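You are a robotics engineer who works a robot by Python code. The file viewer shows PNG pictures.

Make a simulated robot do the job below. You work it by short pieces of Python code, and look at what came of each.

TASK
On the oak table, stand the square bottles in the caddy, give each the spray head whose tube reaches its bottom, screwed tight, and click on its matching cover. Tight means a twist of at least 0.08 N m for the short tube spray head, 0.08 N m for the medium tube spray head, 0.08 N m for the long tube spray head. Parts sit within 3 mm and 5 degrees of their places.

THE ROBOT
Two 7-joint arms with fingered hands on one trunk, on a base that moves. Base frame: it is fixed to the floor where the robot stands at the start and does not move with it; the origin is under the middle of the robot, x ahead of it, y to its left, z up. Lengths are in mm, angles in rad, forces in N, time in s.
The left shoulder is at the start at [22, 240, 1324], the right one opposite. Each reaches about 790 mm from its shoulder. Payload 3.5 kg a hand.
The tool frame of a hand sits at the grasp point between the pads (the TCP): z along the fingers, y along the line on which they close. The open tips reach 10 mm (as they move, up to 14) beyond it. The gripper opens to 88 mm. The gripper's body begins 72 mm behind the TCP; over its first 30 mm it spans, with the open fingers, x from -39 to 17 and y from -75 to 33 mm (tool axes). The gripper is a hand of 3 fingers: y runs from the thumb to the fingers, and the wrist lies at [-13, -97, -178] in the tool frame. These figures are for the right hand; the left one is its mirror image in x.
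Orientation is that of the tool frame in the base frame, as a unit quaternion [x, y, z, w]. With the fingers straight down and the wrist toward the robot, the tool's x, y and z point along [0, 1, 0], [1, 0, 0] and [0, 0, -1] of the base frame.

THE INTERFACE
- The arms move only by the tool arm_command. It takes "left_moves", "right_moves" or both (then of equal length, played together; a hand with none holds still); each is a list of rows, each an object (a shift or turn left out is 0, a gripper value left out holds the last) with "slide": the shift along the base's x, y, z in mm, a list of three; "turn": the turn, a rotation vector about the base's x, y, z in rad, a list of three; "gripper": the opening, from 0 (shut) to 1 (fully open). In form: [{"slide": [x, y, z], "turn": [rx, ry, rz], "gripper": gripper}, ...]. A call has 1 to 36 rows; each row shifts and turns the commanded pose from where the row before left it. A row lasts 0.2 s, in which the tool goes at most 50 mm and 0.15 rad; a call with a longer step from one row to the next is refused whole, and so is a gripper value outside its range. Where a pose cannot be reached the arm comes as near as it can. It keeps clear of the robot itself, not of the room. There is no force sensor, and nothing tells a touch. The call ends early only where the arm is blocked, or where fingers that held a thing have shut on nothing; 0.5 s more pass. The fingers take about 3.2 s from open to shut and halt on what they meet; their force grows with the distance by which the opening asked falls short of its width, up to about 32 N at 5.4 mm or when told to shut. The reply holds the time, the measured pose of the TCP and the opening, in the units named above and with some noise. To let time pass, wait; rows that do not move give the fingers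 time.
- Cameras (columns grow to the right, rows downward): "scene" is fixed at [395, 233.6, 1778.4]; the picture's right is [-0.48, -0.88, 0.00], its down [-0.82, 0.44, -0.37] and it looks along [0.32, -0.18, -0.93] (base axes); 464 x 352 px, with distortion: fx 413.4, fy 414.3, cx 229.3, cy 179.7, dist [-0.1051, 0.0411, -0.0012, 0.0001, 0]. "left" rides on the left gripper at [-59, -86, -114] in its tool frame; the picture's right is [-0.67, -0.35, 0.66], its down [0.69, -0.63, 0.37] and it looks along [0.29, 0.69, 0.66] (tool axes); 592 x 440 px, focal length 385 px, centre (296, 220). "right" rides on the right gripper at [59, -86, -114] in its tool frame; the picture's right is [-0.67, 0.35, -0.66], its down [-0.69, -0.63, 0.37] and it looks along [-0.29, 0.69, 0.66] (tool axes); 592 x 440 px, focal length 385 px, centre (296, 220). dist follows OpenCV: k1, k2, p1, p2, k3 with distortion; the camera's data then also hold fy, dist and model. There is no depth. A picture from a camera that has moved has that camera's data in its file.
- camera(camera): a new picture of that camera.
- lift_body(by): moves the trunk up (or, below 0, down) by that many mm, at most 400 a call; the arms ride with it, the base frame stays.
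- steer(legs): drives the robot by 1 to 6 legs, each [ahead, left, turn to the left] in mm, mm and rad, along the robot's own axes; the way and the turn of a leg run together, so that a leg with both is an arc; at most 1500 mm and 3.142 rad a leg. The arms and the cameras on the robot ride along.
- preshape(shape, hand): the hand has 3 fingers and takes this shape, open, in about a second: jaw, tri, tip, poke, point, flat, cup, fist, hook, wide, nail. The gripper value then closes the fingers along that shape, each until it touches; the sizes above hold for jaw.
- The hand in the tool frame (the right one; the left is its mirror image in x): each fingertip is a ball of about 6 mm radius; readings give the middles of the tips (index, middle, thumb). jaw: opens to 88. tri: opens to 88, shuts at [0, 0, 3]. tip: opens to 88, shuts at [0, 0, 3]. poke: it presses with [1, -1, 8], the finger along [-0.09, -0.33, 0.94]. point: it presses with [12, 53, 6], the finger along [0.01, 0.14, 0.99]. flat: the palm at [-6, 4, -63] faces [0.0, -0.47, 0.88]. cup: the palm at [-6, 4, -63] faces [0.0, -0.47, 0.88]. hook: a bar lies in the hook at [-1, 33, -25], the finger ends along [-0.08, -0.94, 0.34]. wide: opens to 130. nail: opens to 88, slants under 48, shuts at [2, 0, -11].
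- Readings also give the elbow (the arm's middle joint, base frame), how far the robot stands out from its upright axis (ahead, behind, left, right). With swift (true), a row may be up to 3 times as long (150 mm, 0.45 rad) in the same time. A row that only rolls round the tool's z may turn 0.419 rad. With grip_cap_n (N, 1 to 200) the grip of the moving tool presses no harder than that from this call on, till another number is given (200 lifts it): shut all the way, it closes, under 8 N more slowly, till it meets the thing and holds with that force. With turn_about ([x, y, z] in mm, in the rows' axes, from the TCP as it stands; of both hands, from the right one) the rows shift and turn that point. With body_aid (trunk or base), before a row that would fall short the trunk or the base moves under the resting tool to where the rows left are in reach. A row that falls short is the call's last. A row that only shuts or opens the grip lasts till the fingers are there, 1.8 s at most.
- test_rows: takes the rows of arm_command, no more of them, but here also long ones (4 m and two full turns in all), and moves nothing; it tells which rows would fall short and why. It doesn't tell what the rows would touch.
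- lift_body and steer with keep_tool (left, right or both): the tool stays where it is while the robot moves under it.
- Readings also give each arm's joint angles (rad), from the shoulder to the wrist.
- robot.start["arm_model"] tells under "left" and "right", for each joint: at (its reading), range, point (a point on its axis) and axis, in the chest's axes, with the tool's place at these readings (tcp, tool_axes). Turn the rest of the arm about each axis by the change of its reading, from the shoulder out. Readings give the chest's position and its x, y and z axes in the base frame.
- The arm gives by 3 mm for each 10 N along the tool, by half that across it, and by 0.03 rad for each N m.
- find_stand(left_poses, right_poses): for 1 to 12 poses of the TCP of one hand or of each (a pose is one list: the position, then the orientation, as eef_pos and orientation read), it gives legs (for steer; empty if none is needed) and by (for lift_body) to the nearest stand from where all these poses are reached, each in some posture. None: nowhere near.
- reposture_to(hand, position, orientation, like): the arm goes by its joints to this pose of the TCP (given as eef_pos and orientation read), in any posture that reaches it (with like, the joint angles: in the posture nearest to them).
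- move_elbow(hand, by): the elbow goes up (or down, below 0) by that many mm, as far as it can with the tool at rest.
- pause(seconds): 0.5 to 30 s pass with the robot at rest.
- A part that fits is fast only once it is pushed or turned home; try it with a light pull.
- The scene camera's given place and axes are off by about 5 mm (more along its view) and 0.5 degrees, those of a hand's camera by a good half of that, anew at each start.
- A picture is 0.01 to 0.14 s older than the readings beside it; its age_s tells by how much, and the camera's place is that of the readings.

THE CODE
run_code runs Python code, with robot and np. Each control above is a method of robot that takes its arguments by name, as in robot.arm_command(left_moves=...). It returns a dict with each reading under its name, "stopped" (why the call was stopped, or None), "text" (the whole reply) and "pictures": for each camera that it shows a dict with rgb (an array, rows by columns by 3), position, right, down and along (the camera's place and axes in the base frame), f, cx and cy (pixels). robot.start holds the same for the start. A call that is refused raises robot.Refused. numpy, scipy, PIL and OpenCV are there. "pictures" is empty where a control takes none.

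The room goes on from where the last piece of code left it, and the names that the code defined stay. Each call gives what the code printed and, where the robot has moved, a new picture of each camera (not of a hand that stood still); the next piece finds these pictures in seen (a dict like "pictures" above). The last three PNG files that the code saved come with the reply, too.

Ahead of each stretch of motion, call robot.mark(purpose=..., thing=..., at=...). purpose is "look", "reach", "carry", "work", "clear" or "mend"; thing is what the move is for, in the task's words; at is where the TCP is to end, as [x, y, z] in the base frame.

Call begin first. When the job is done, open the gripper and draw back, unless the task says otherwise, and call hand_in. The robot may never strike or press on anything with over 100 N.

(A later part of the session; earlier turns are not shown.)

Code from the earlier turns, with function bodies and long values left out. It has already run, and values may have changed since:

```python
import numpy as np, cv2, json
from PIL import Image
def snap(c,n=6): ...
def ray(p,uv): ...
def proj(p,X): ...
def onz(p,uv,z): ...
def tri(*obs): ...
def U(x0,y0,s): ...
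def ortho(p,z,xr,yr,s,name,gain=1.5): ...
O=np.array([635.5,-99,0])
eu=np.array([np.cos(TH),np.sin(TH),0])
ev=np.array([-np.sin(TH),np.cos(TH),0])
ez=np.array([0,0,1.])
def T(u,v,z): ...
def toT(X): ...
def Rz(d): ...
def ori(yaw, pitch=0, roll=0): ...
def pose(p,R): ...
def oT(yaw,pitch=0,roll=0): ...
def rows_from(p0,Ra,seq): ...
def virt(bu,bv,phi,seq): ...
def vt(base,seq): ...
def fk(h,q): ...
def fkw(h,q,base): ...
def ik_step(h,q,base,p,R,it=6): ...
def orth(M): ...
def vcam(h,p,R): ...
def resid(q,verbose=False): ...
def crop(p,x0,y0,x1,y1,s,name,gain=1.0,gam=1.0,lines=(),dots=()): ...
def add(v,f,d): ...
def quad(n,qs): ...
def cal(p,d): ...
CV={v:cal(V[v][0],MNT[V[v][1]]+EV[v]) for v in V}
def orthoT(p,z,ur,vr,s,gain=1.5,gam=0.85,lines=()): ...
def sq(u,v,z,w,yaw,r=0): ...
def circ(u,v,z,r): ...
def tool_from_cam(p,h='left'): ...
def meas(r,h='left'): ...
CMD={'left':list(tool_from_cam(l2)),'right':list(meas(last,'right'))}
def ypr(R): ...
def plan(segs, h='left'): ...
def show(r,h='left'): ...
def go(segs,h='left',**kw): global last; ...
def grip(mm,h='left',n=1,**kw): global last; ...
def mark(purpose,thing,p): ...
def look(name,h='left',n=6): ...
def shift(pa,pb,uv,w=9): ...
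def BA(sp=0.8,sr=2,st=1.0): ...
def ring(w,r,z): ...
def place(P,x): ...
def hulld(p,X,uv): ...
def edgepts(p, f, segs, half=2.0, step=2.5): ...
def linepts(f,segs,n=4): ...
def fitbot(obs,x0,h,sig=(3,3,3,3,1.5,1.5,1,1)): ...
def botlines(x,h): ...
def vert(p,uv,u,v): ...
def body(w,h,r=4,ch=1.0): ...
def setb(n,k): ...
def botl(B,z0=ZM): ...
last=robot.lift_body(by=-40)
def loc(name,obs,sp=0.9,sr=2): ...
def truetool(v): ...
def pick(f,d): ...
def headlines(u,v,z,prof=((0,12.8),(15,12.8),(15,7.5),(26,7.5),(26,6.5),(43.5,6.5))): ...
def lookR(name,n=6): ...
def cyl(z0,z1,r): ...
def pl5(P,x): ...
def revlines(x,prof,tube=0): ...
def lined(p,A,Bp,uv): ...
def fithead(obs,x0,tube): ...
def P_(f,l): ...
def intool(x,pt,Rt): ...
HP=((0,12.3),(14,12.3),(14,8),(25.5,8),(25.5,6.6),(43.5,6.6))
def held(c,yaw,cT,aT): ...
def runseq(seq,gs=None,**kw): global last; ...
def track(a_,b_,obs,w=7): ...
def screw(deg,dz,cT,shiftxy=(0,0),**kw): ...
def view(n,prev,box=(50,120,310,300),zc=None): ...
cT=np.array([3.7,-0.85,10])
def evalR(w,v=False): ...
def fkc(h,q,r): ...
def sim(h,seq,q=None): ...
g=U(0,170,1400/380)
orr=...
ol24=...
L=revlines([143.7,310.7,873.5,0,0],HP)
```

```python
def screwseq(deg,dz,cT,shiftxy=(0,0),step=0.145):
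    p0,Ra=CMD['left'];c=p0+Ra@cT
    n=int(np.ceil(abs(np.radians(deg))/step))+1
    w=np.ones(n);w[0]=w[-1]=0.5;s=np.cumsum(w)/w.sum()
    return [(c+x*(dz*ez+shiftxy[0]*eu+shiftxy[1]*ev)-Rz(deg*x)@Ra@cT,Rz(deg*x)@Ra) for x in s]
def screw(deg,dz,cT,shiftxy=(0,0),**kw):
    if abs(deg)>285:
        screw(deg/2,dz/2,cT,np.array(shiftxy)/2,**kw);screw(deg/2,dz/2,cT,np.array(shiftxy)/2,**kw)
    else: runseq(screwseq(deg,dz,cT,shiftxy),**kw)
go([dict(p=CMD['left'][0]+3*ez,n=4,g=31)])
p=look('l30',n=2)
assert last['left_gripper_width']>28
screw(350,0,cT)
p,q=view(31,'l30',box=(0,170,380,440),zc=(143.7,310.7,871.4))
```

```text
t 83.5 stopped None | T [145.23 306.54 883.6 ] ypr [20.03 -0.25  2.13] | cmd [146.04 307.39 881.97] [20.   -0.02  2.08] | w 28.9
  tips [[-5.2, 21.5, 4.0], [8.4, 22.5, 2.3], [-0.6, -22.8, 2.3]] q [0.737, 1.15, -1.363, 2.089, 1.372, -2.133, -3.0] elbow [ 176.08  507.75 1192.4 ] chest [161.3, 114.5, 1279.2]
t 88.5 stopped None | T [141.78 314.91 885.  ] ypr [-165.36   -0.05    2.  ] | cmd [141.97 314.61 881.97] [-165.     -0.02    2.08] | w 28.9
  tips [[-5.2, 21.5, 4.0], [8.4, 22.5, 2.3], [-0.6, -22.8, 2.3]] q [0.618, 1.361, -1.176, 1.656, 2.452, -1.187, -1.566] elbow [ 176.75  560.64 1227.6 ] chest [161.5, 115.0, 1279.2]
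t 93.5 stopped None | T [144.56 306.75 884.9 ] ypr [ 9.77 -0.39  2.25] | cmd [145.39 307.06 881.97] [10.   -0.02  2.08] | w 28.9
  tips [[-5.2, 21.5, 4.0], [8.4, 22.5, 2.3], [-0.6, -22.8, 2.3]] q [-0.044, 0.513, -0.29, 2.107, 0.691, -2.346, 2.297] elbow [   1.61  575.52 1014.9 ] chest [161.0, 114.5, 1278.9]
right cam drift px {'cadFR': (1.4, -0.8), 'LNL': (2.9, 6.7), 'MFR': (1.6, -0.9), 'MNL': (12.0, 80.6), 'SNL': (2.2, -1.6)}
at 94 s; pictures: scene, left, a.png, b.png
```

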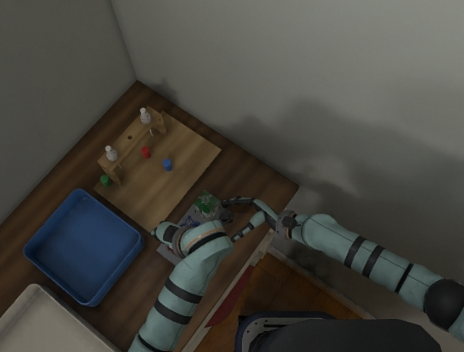

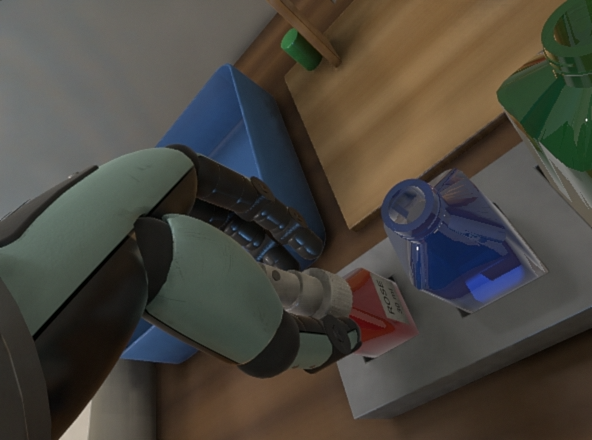

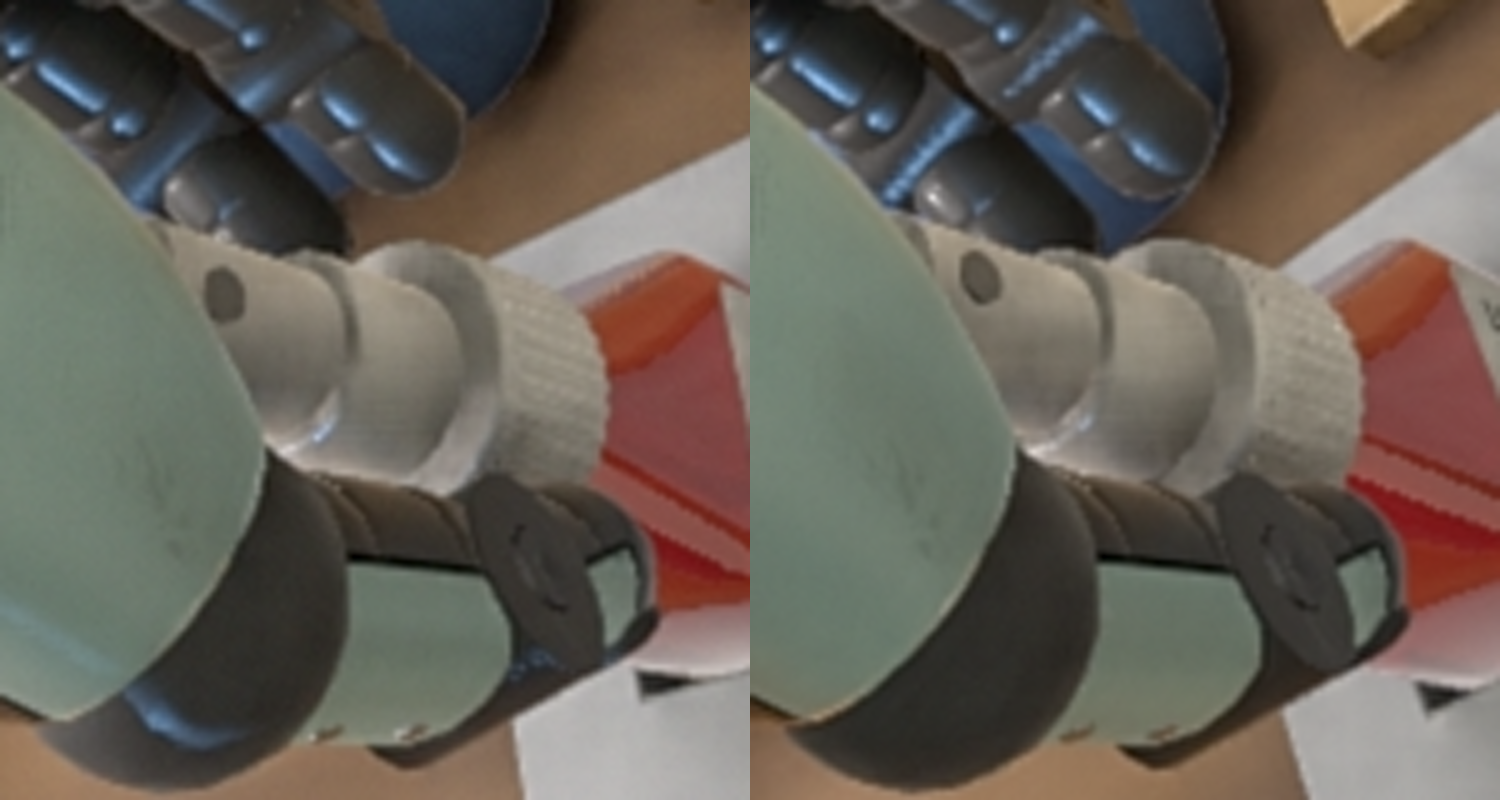

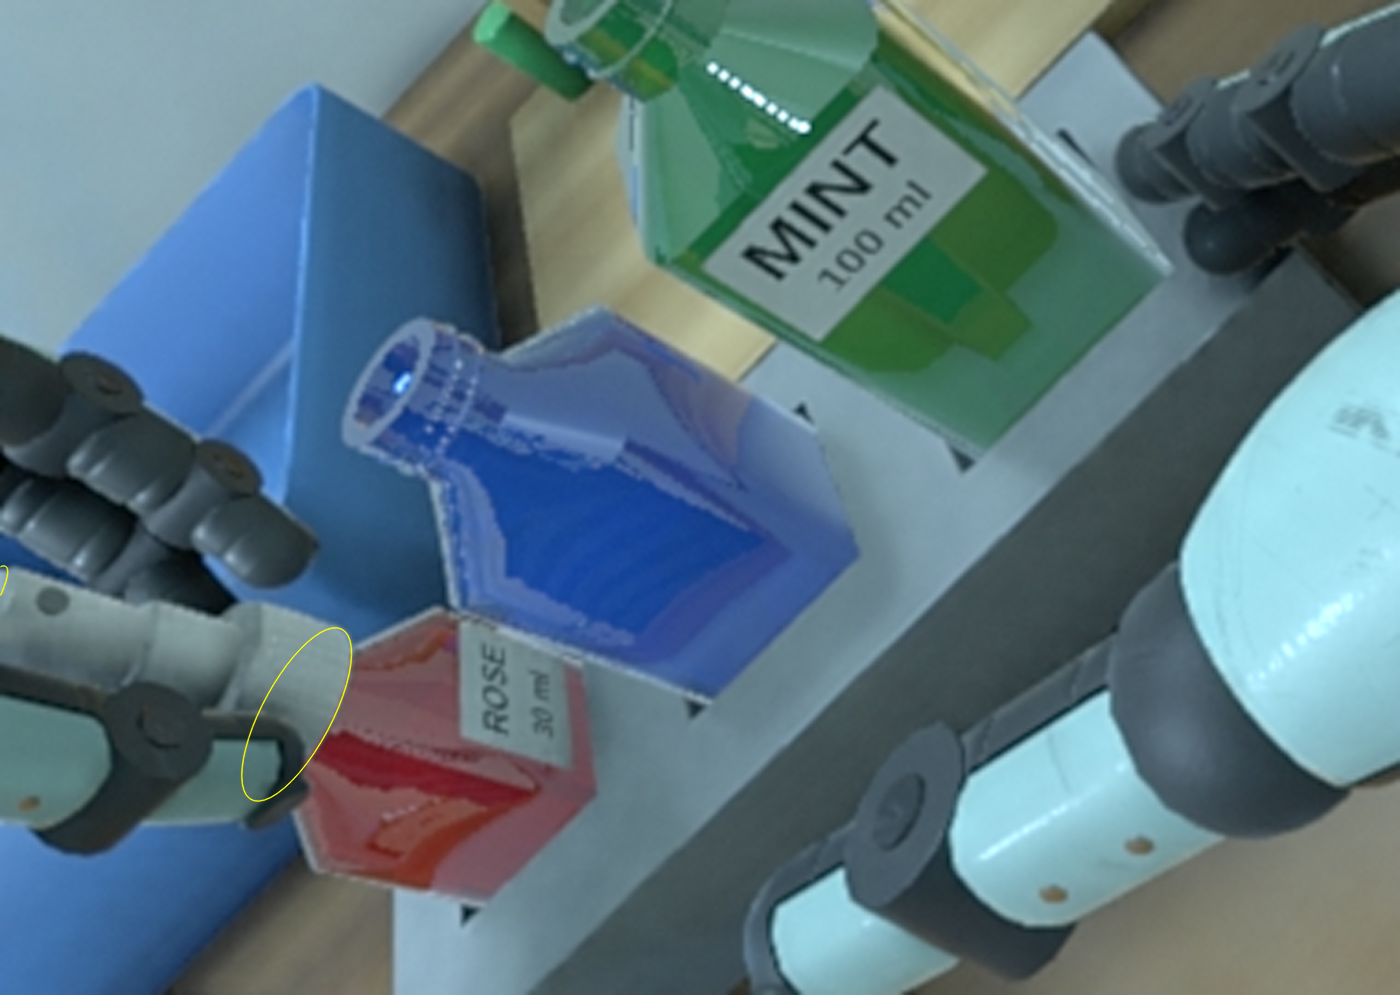

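```python
CMD['left'][0]=CMD['left'][0]+2.5*ez
go([dict(p=CMD['left'][0]-2.7*ez,n=2)])
grip(0,grip_cap_n=12)
look('l32',n=3)
screw(-130,-1.2,cT)
p,q=view(33,'l32',box=(0,170,380,440),zc=(143.7,310.7,871.4))
```

```text
t 94.3 stopped None | T [144.42 308.8  880.7 ] ypr [ 9.77 -0.39  2.25] | cmd [145.39 307.06 881.77] [10.   -0.02  2.08] | w 28.9
  tips [[-5.2, 21.5, 4.0], [8.4, 22.5, 2.3], [-0.6, -22.8, 2.3]] q [-0.044, 0.517, -0.297, 2.1, 0.684, -2.332, 2.297] elbow [   5.13  575.95 1011.4 ] chest [161.0, 115.7, 1279.4]
t 95.8 stopped None | T [145.15 306.13 881.  ] ypr [ 9.77 -0.39  2.25] | cmd [145.39 307.06 881.77] [10.   -0.02  2.08] | w 15.4
  tips [[-5.4, 11.8, 2.8], [10.1, 14.8, 3.6], [0.6, -14.8, 1.8]] q [-0.042, 0.517, -0.297, 2.098, 0.684, -2.332, 2.297] elbow [   5.13  575.95 1011.4 ] chest [161.0, 115.8, 1279.4]
t 100.7 stopped None | T [138.84 310.33 881.1 ] ypr [-120.     -0.09    2.18] | cmd [139.9  312.2  880.57] [-120.     -0.02    2.08] | w 16.0
  tips [[-5.8, 10.9, 2.5], [10.1, 14.8, 3.6], [0.6, -14.8, 1.8]] q [1.452, 1.365, -2.489, 1.878, 0.749, 0.326, 0.152] elbow [ 189.93  496.34 1329.7 ] chest [163.1, 116.1, 1279.2]
right cam drift px {'cadFR': (1.5, -0.7), 'LNL': (1.6, -1.0), 'MFR': (1.4, -0.7), 'MNL': (1.6, -1.2), 'SNL': (1.8, -1.5)}
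at 101 s; pictures: scene, left, a.png, b.png
```

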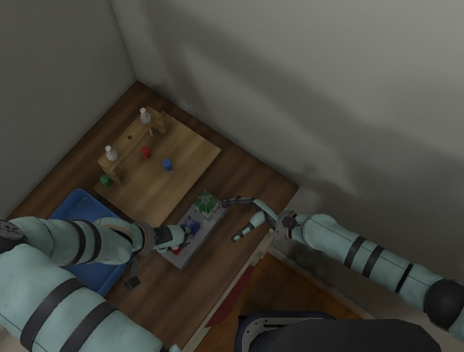

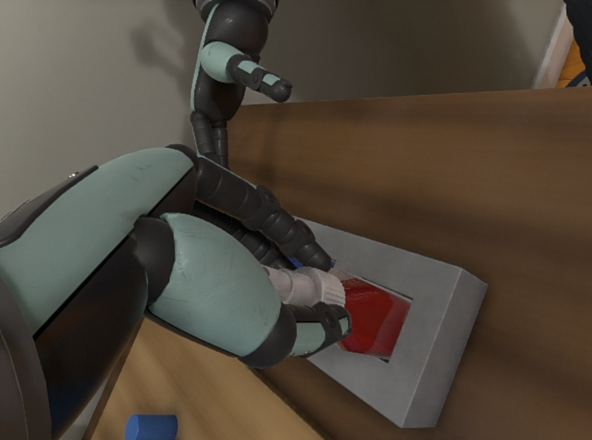

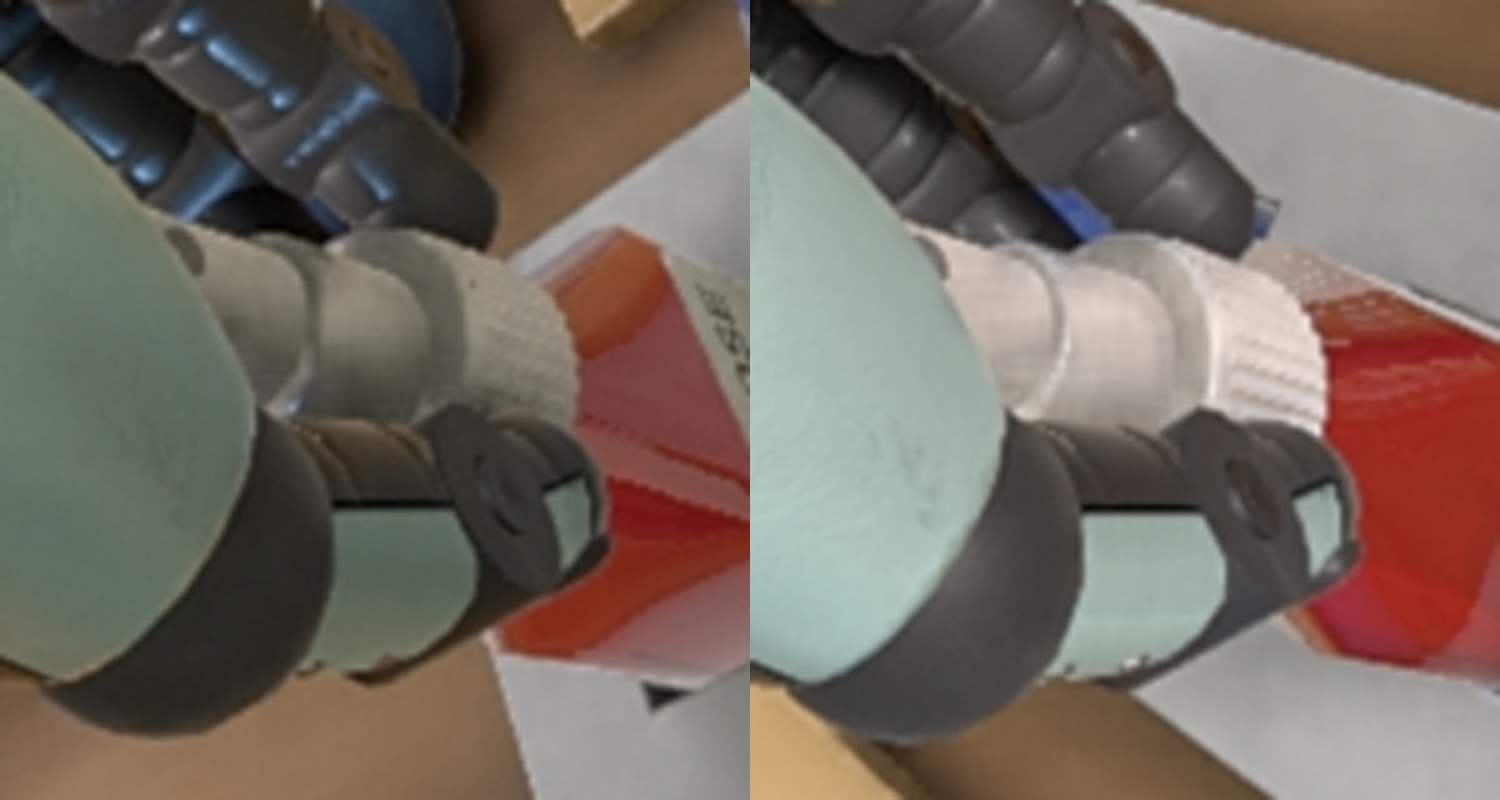

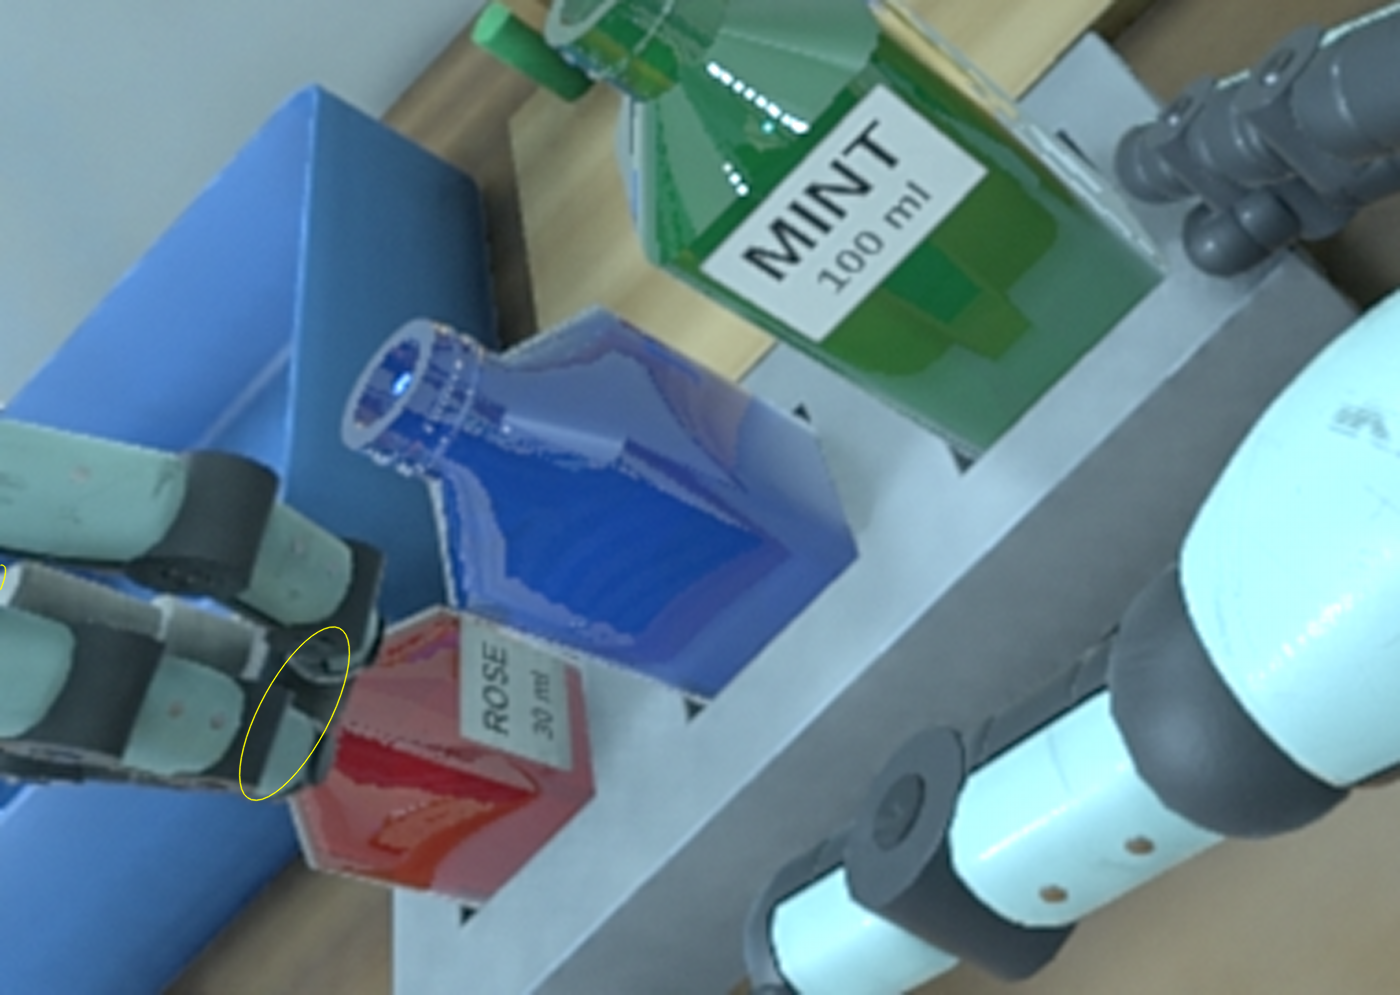

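```python
def trange(sign=-1,mx=250):
    p0,Ra=CMD['left'];c0=p0+Ra@cT;ds=list(range(8,mx,8))
    seq=[(c0-Rz(sign*d)@Ra@cT,Rz(sign*d)@Ra) for d in ds]
    print(robot.test_rows(left_moves=rows_from(p0,Ra,seq))['text'].split('\n')[0][:400])
    for d,o_ in list(zip(ds,sim('left',seq)))[1::2]: print(sign*d,*o_)
trange(-1,240)
Image.fromarray(np.hstack([crop(CV[k],0,310,130,420,6,None,1.8,0.85,lines=L) for k in('r28','r33')])).save('c.png')
```

```text
every row is in reach
-16 [ 1.56  1.22 -2.67  1.77  0.49  0.56  0.17] [ 188.2   451.81 1334.73] [ 214.42  375.99 1058.8 ]
-32 [ 1.6   1.1  -2.74  1.68  0.28  0.73  0.11] [ 182.92  418.45 1334.92] [ 229.62  354.02 1058.8 ]
-48 [ 1.62  1.   -2.78  1.6   0.09  0.87  0.03] [ 175.78  390.42 1332.43] [ 238.18  328.7  1058.8 ]
-64 [ 1.63  0.91 -2.8   1.54 -0.07  0.97 -0.07] [ 166.89  365.28 1329.56] [ 239.43  302.01 1058.8 ]
-80 [ 1.65  0.83 -2.82  1.51 -0.22  1.04 -0.18] [ 156.13  341.92 1327.66] [ 233.27  276.01 1058.8 ]
-96 [ 1.67  0.75 -2.84  1.5  -0.35  1.06 -0.28] [ 143.44  319.9  1327.46] [ 220.19  252.71 1058.8 ]
-112 [ 1.69  0.66 -2.86  1.52 -0.47  1.04 -0.37] [ 128.76  299.09 1329.15] [ 201.18  233.92 1058.8 ]
-128 [ 1.73  0.58 -2.89  1.56 -0.58  0.98 -0.44] [ 111.93  279.35 1332.4 ] [ 177.74  221.1  1058.8 ]
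-144 [ 1.76  0.5  -2.92  1.62 -0.69  0.89 -0.48] [  92.44  260.33 1336.36] [ 151.67  215.24 1058.8 ]
-160 [ 1.8   0.4  -2.96  1.7  -0.8   0.75 -0.48] [  69.01  241.32 1339.6 ] [ 125.    216.79 1058.8 ]
-176 [ 1.83  0.28 -3.03  1.79 -0.91  0.58 -0.44] [  38.52  221.13 1339.53] [  99.78  225.63 1058.8 ]
-192 [ 1.86  0.09 -3.13  1.89 -1.03  0.34 -0.31] [  -7.66  198.3  1329.76] [  77.98  241.07 1058.8 ]
-208 [ 1.81 -0.29 -3.41  1.98 -1.05 -0.1  -0.04] [-102.43  179.31 1280.06] [  61.29  261.93 1058.8 ]
-224 [ 1.59 -0.65 -3.8   2.08 -0.64 -0.53 -0.16] [-181.69  202.33 1204.9 ] [  50.98  286.58 1058.8 ]
at 101 s; pictures: scene, c.png
```

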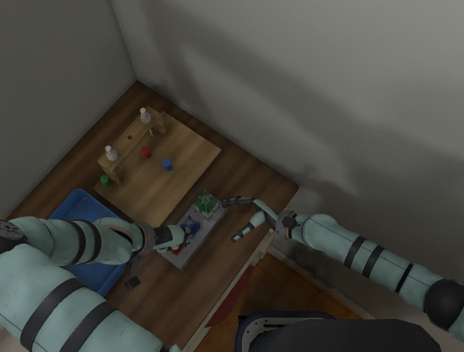

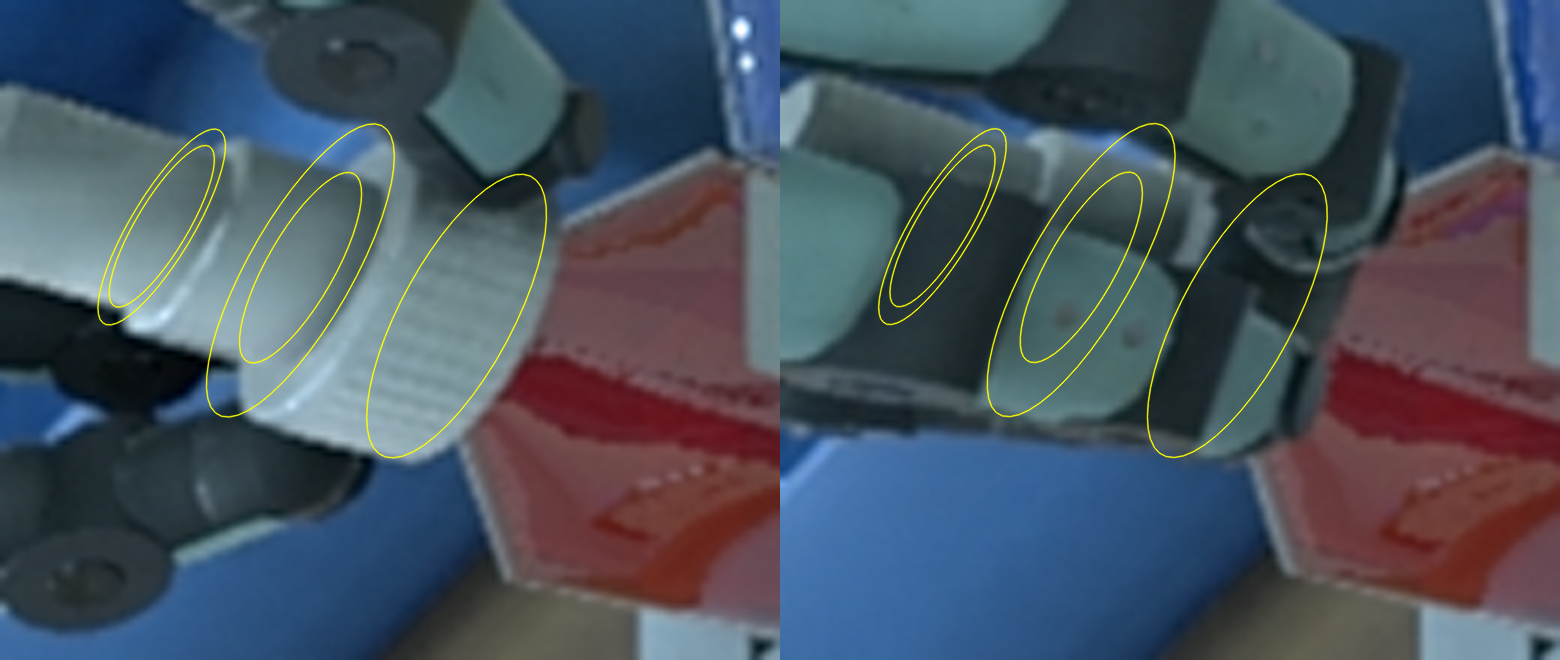

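```python
screw(-70,-0.6,cT,shiftxy=(0.2,0.9))
p,q=view(34,'l33',box=(0,170,380,440),zc=(143.7,310.7,870))
Image.fromarray(np.hstack([crop(CV[k],0,310,130,420,6,None,1.8,0.85,lines=L) for k in('r27','r34')])).save('c.png')
```

```text
t 103.0 stopped None | T [144.6 316.9 880.5] ypr [-190.35   -0.03    2.29] | cmd [143.91 315.96 879.97] [-190.     -0.02    2.08] | w 14.6
  tips [[-4.5, 6.5, 1.9], [8.5, 15.3, 3.2], [-1.2, -11.6, 1.8]] q [1.456, 1.127, -2.384, 1.546, -0.679, 1.035, 0.253] elbow [ 187.21  427.17 1309.1 ] chest [162.2, 114.6, 1282.7]
right cam drift px {'cadFR': (0.5, -0.5), 'LNL': (0.9, -0.3), 'MFR': (0.9, -0.6), 'MNL': (0.9, -0.7), 'SNL': (0.9, -0.7)}
at 103 s; pictures: scene, left, a.png, b.png, c.png
```

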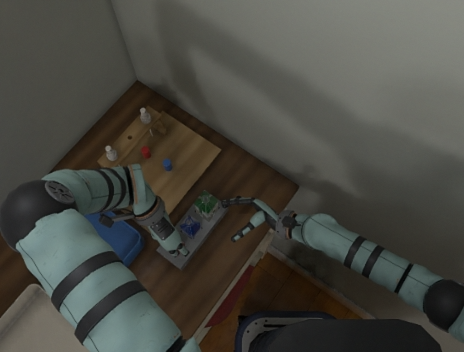

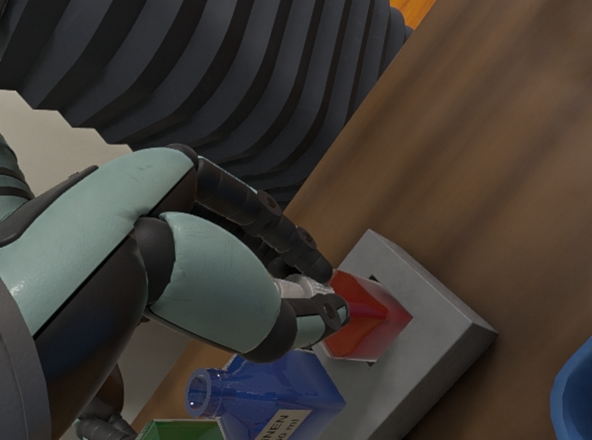

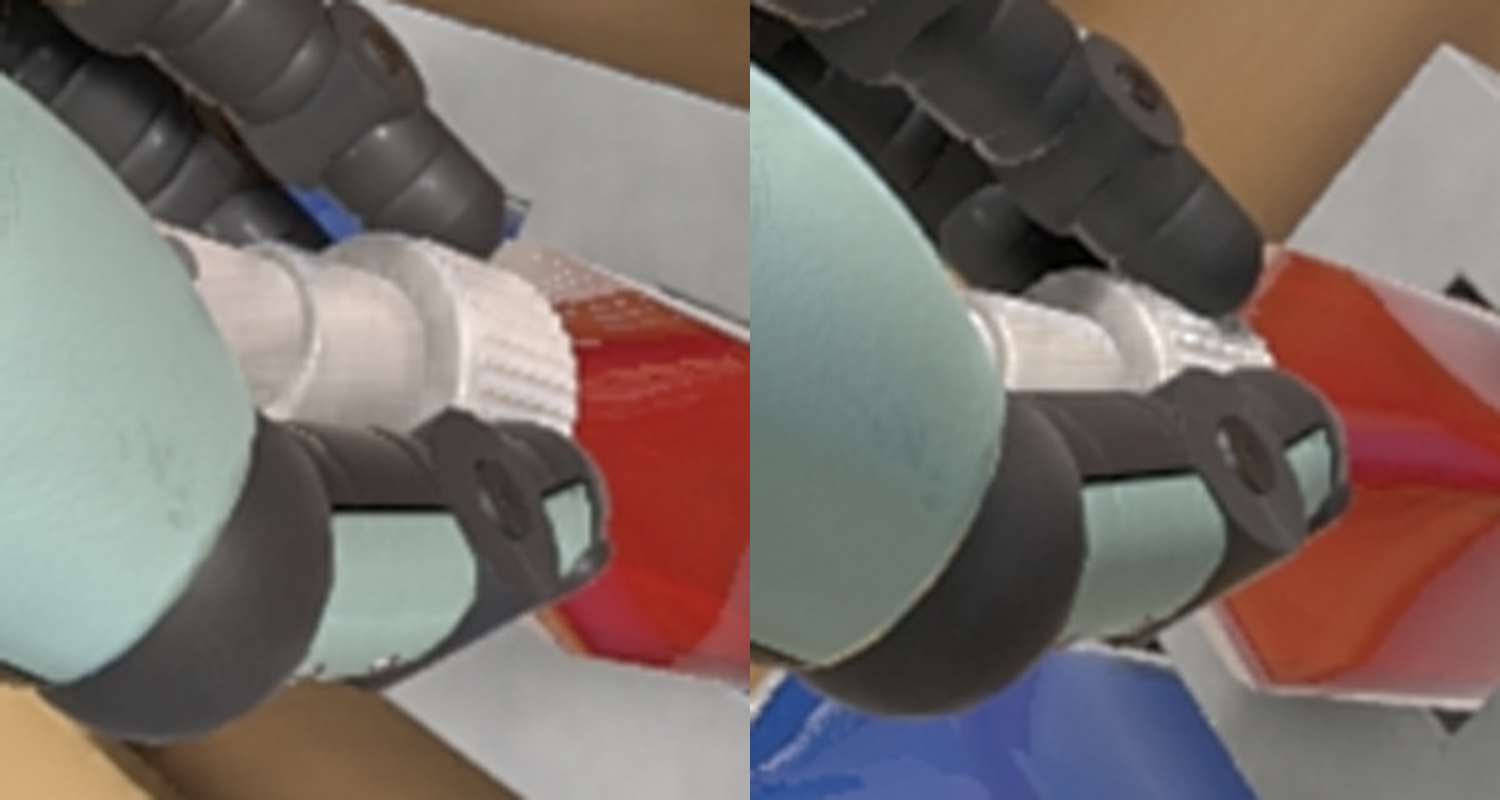

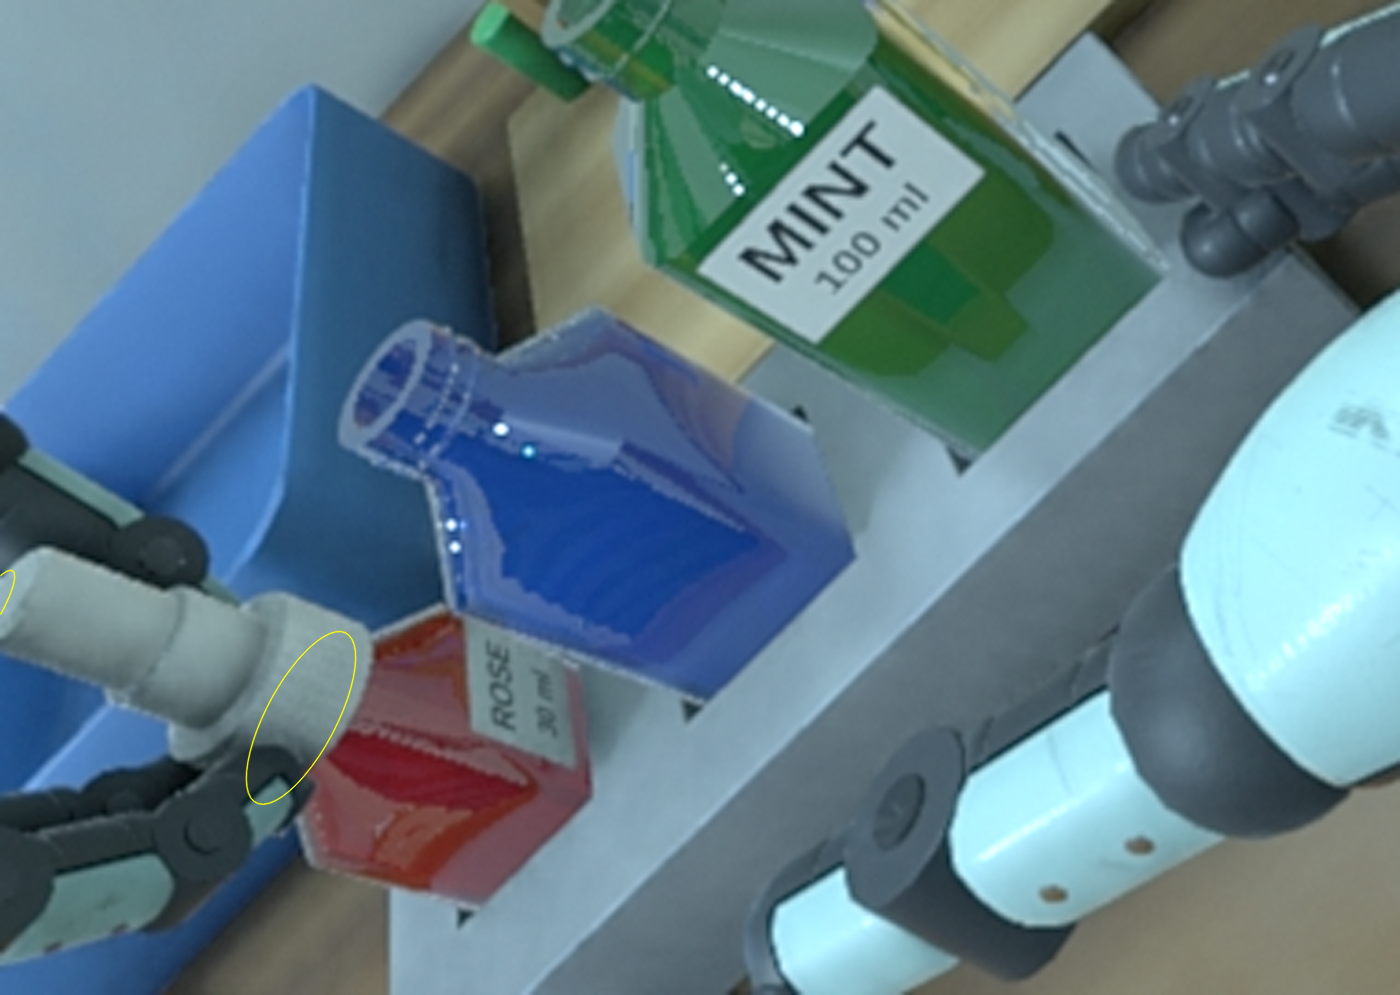

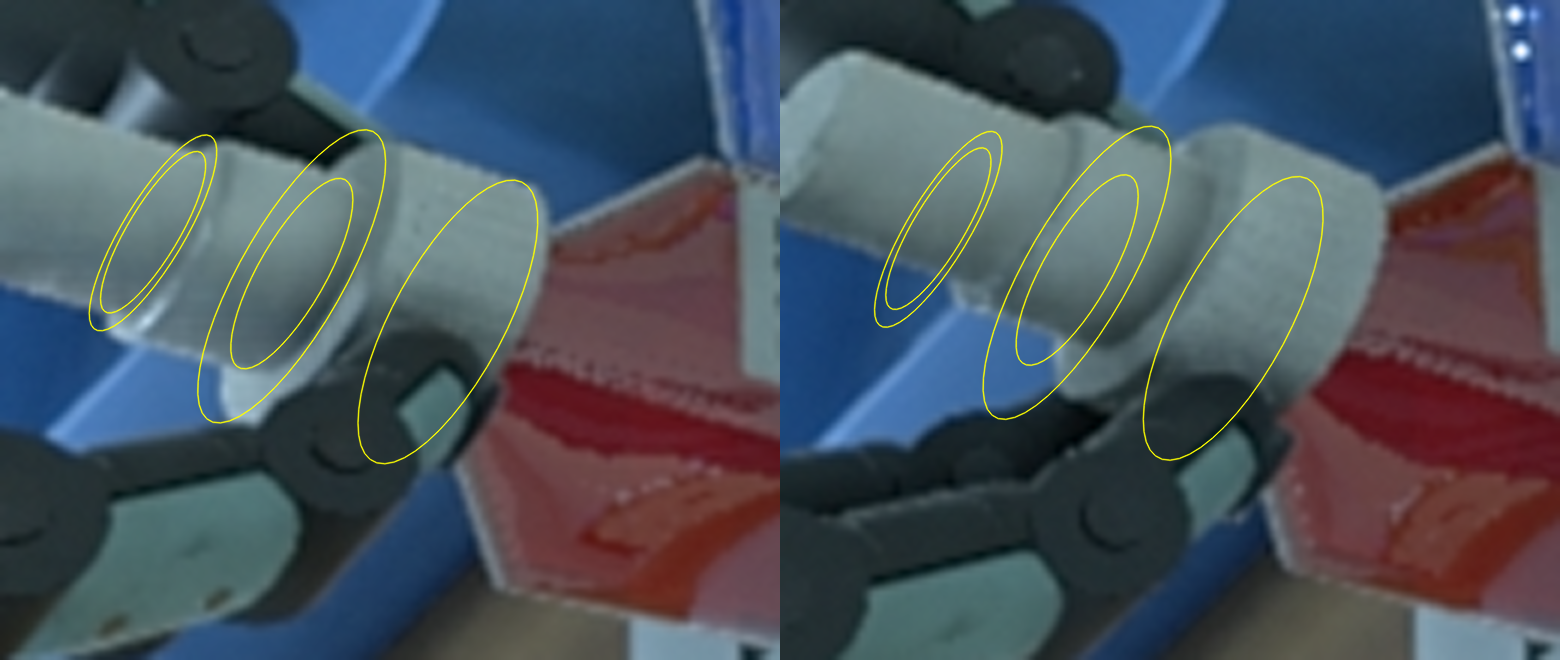

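```python
p0,Ra=CMD['left']
go([dict(p=p0+0.5*ez,n=3,g=33),dict(p=p0+1.0*ez+Ra@np.array([3.3,0,0]),n=3)])
p,q=view(35,'l33',box=(0,170,380,440),zc=(143.7,310.7,870))
L=revlines([143.7,310.7,870,0,0],HP)
Image.fromarray(np.hstack([crop(CV[k],0,310,130,420,6,None,1.8,0.85,lines=L) for k in('r33','r35')])).save('c.png')
```

```text
t 105.5 stopped None | T [143.18 312.26 879.4 ] ypr [-190.35    0.06    2.36] | cmd [143.34 312.71 881.09] [-190.     -0.02    2.08] | w 32.9
  tips [[-4.9, 21.6, 2.9], [9.1, 21.6, 4.9], [0.0, -23.1, 3.2]] q [1.363, 1.182, -2.208, 1.548, -0.853, 1.093, 0.353] elbow [ 190.1   446.38 1294.4 ] chest [162.3, 114.2, 1282.3]
right cam drift px {'cadFR': (0.5, -0.5), 'LNL': (0.9, -0.5), 'MFR': (0.8, -0.6), 'MNL': (1.0, -0.7), 'SNL': (0.8, 0.2)}
at 106 s; pictures: scene, left, a.png, b.png, c.png
```

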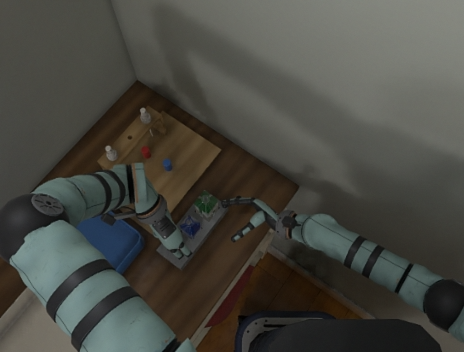

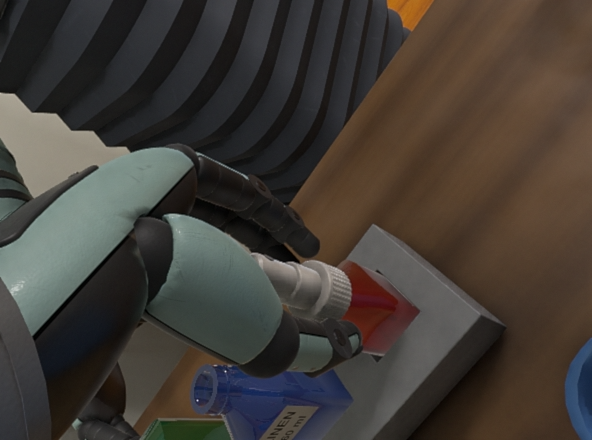

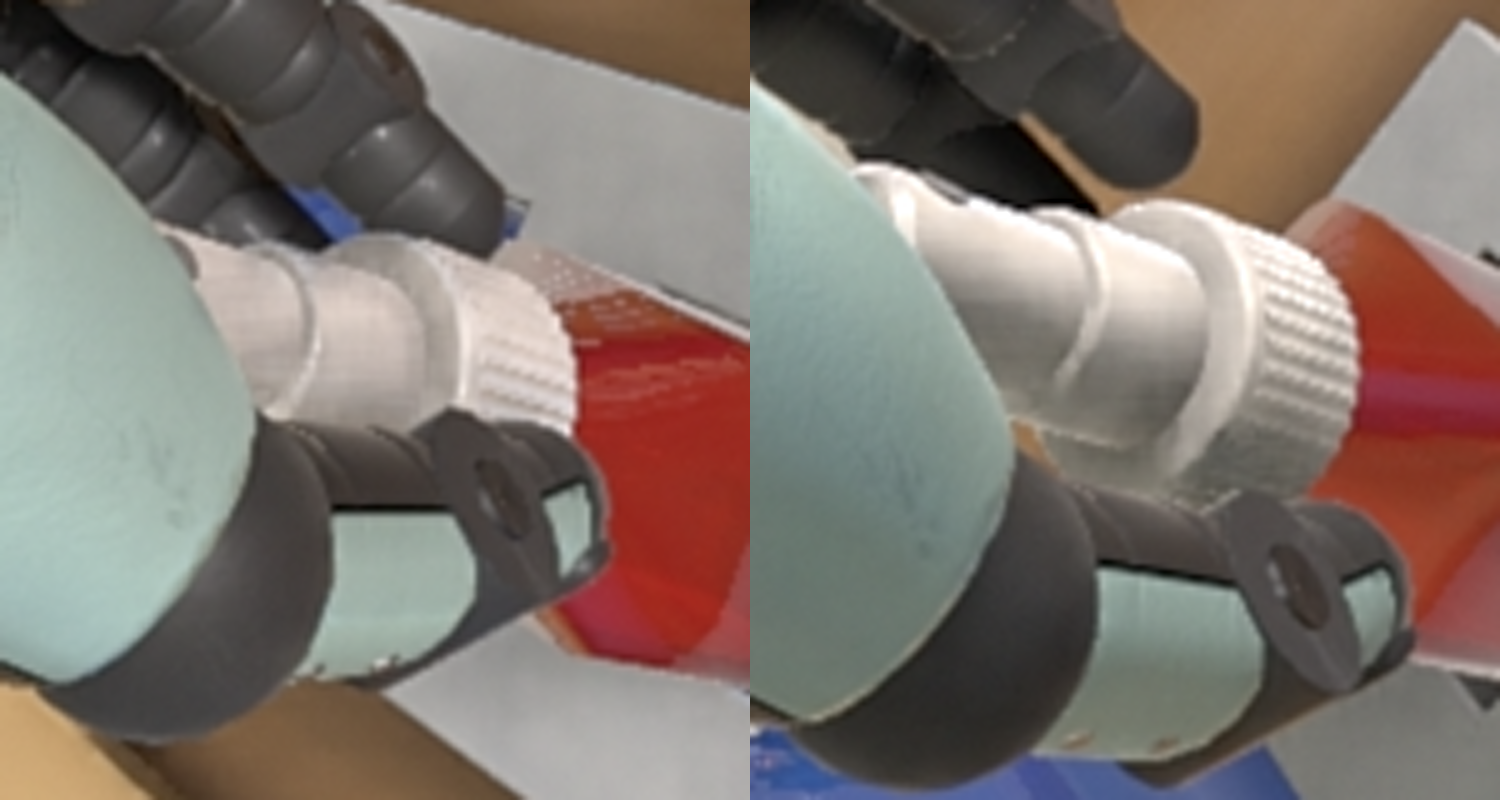

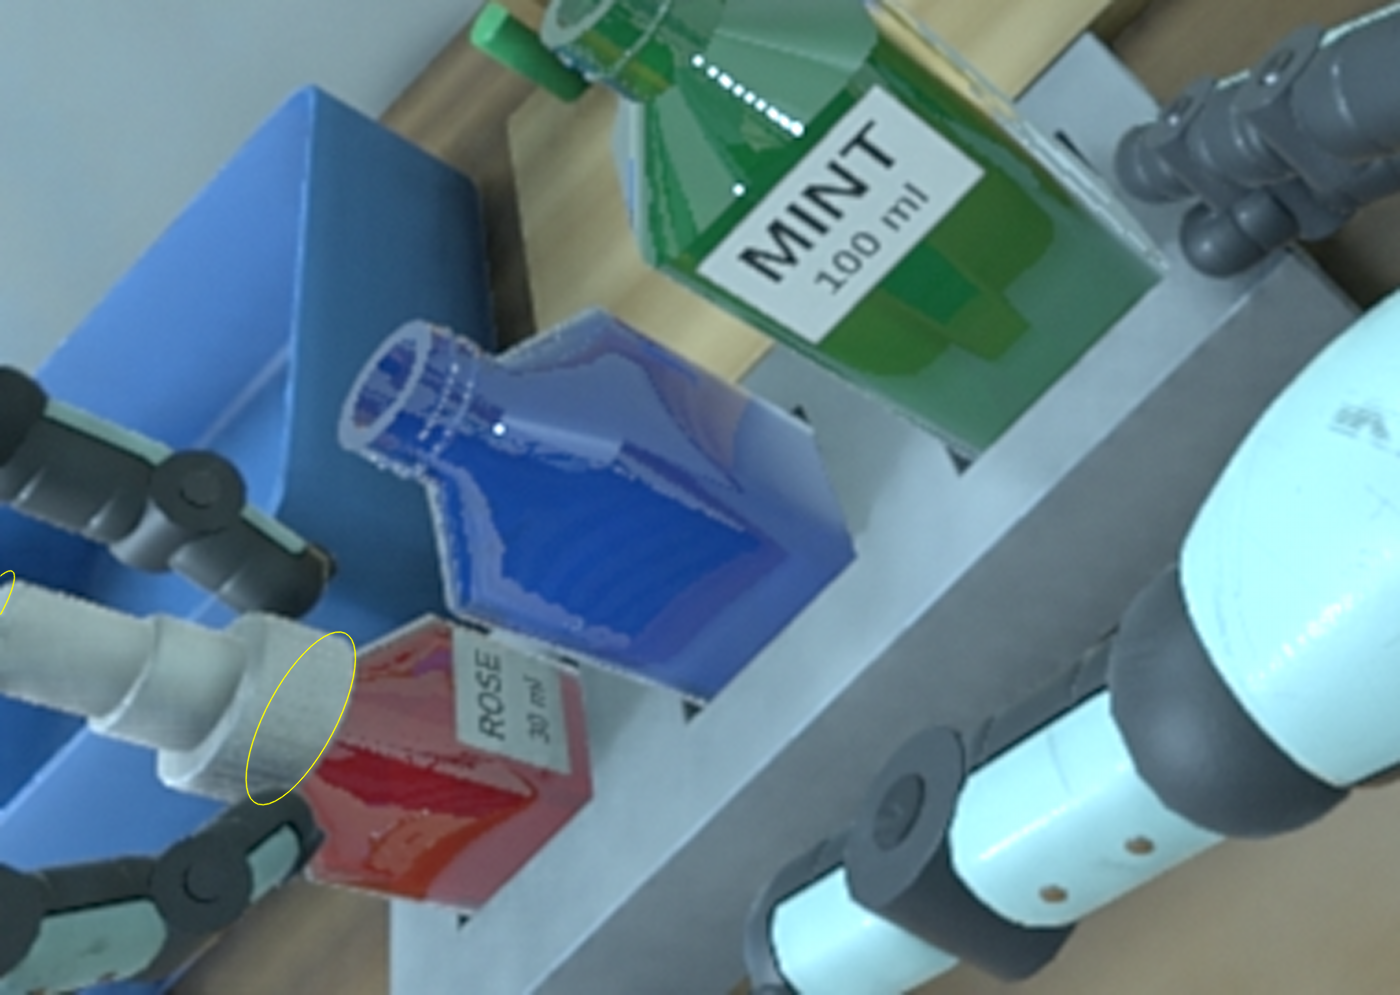

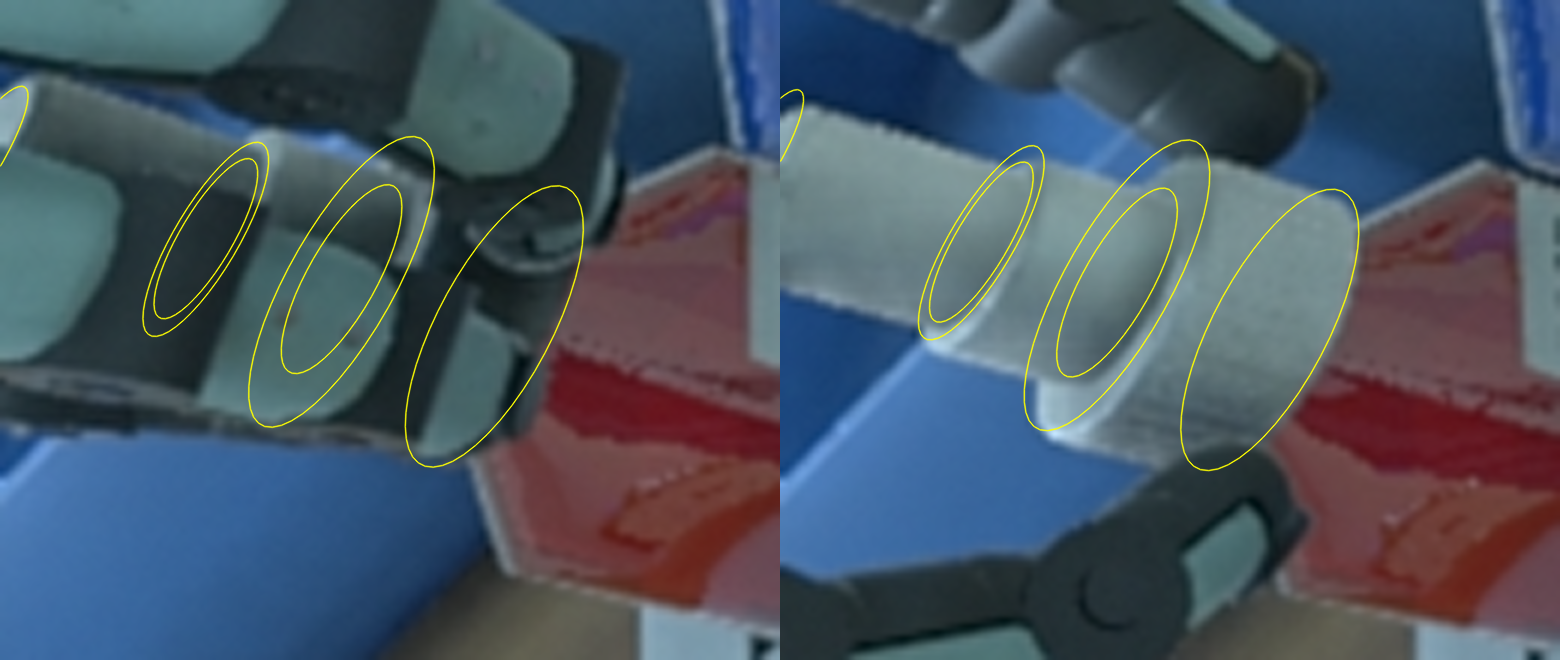

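```python
p0,Ra=CMD['left'];d=toT(O+Ra@np.array([-1,0,0]))
cT=np.array([0,-0.85,9.2])
screw(48,0.8,cT,shiftxy=d[:2],)
cT=np.array([0.9,-0.85,10])
grip(0,grip_cap_n=12)
look('l36',n=3);lookR('r36',2)
screw(-22,-0.8,cT)
p,q=view(37,'l36',box=(0,170,380,440),zc=(143.7,310.7,870))
Image.fromarray(np.hstack([crop(CV[k],0,310,130,420,6,None,1.8,0.85,lines=L) for k in('r36','r37')])).save('c.png')
```

```text
t 107.4 stopped None | T [142.63 312.74 880.2 ] ypr [-142.01   -0.23    1.95] | cmd [143.42 312.95 881.89] [-142.     -0.02    2.08] | w 32.9
  tips [[-4.9, 21.6, 2.9], [8.6, 23.3, 4.0], [0.0, -23.1, 3.2]] q [1.225, 1.412, -2.107, 1.751, -0.454, 0.569, 0.867] elbow [ 189.61  519.06 1301.1 ] chest [162.0, 114.4, 1282.3]
t 108.9 stopped None | T [142.59 312.65 880.1 ] ypr [-142.12   -0.14    2.09] | cmd [143.42 312.95 881.89] [-142.     -0.02    2.08] | w 17.3
  tips [[-3.6, 15.4, 2.3], [8.9, 12.6, 3.9], [0.2, -15.0, 2.1]] q [1.225, 1.412, -2.105, 1.751, -0.454, 0.571, 0.866] elbow [ 189.61  519.06 1301.1 ] chest [162.3, 114.5, 1282.3]
right cam drift px {'cadFR': (1.1, -1.2), 'LNL': (1.2, -1.1), 'MFR': (1.1, -0.7), 'MNL': (1.3, -1.5), 'SNL': (1.2, -0.9)}
t 110.2 stopped None | T [142.97 313.91 879.1 ] ypr [-164.07    0.24    2.25] | cmd [143.7  313.46 881.09] [-164.     -0.02    2.08] | w 16.4
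  tips [[-3.6, 15.4, 2.3], [9.7, 11.7, 2.7], [-3.9, -14.1, 2.5]] q [1.272, 1.319, -2.128, 1.635, -0.658, 0.853, 0.637] elbow [ 190.67  489.24 1297.9 ] chest [163.1, 114.8, 1280.8]
right cam drift px {'cadFR': (0.6, -0.7), 'LNL': (1.0, -0.7), 'MFR': (1.1, -0.5), 'MNL': (1.0, -0.9), 'SNL': (1.1, -0.5)}
at 110 s; pictures: scene, left, a.png, b.png, c.png
```

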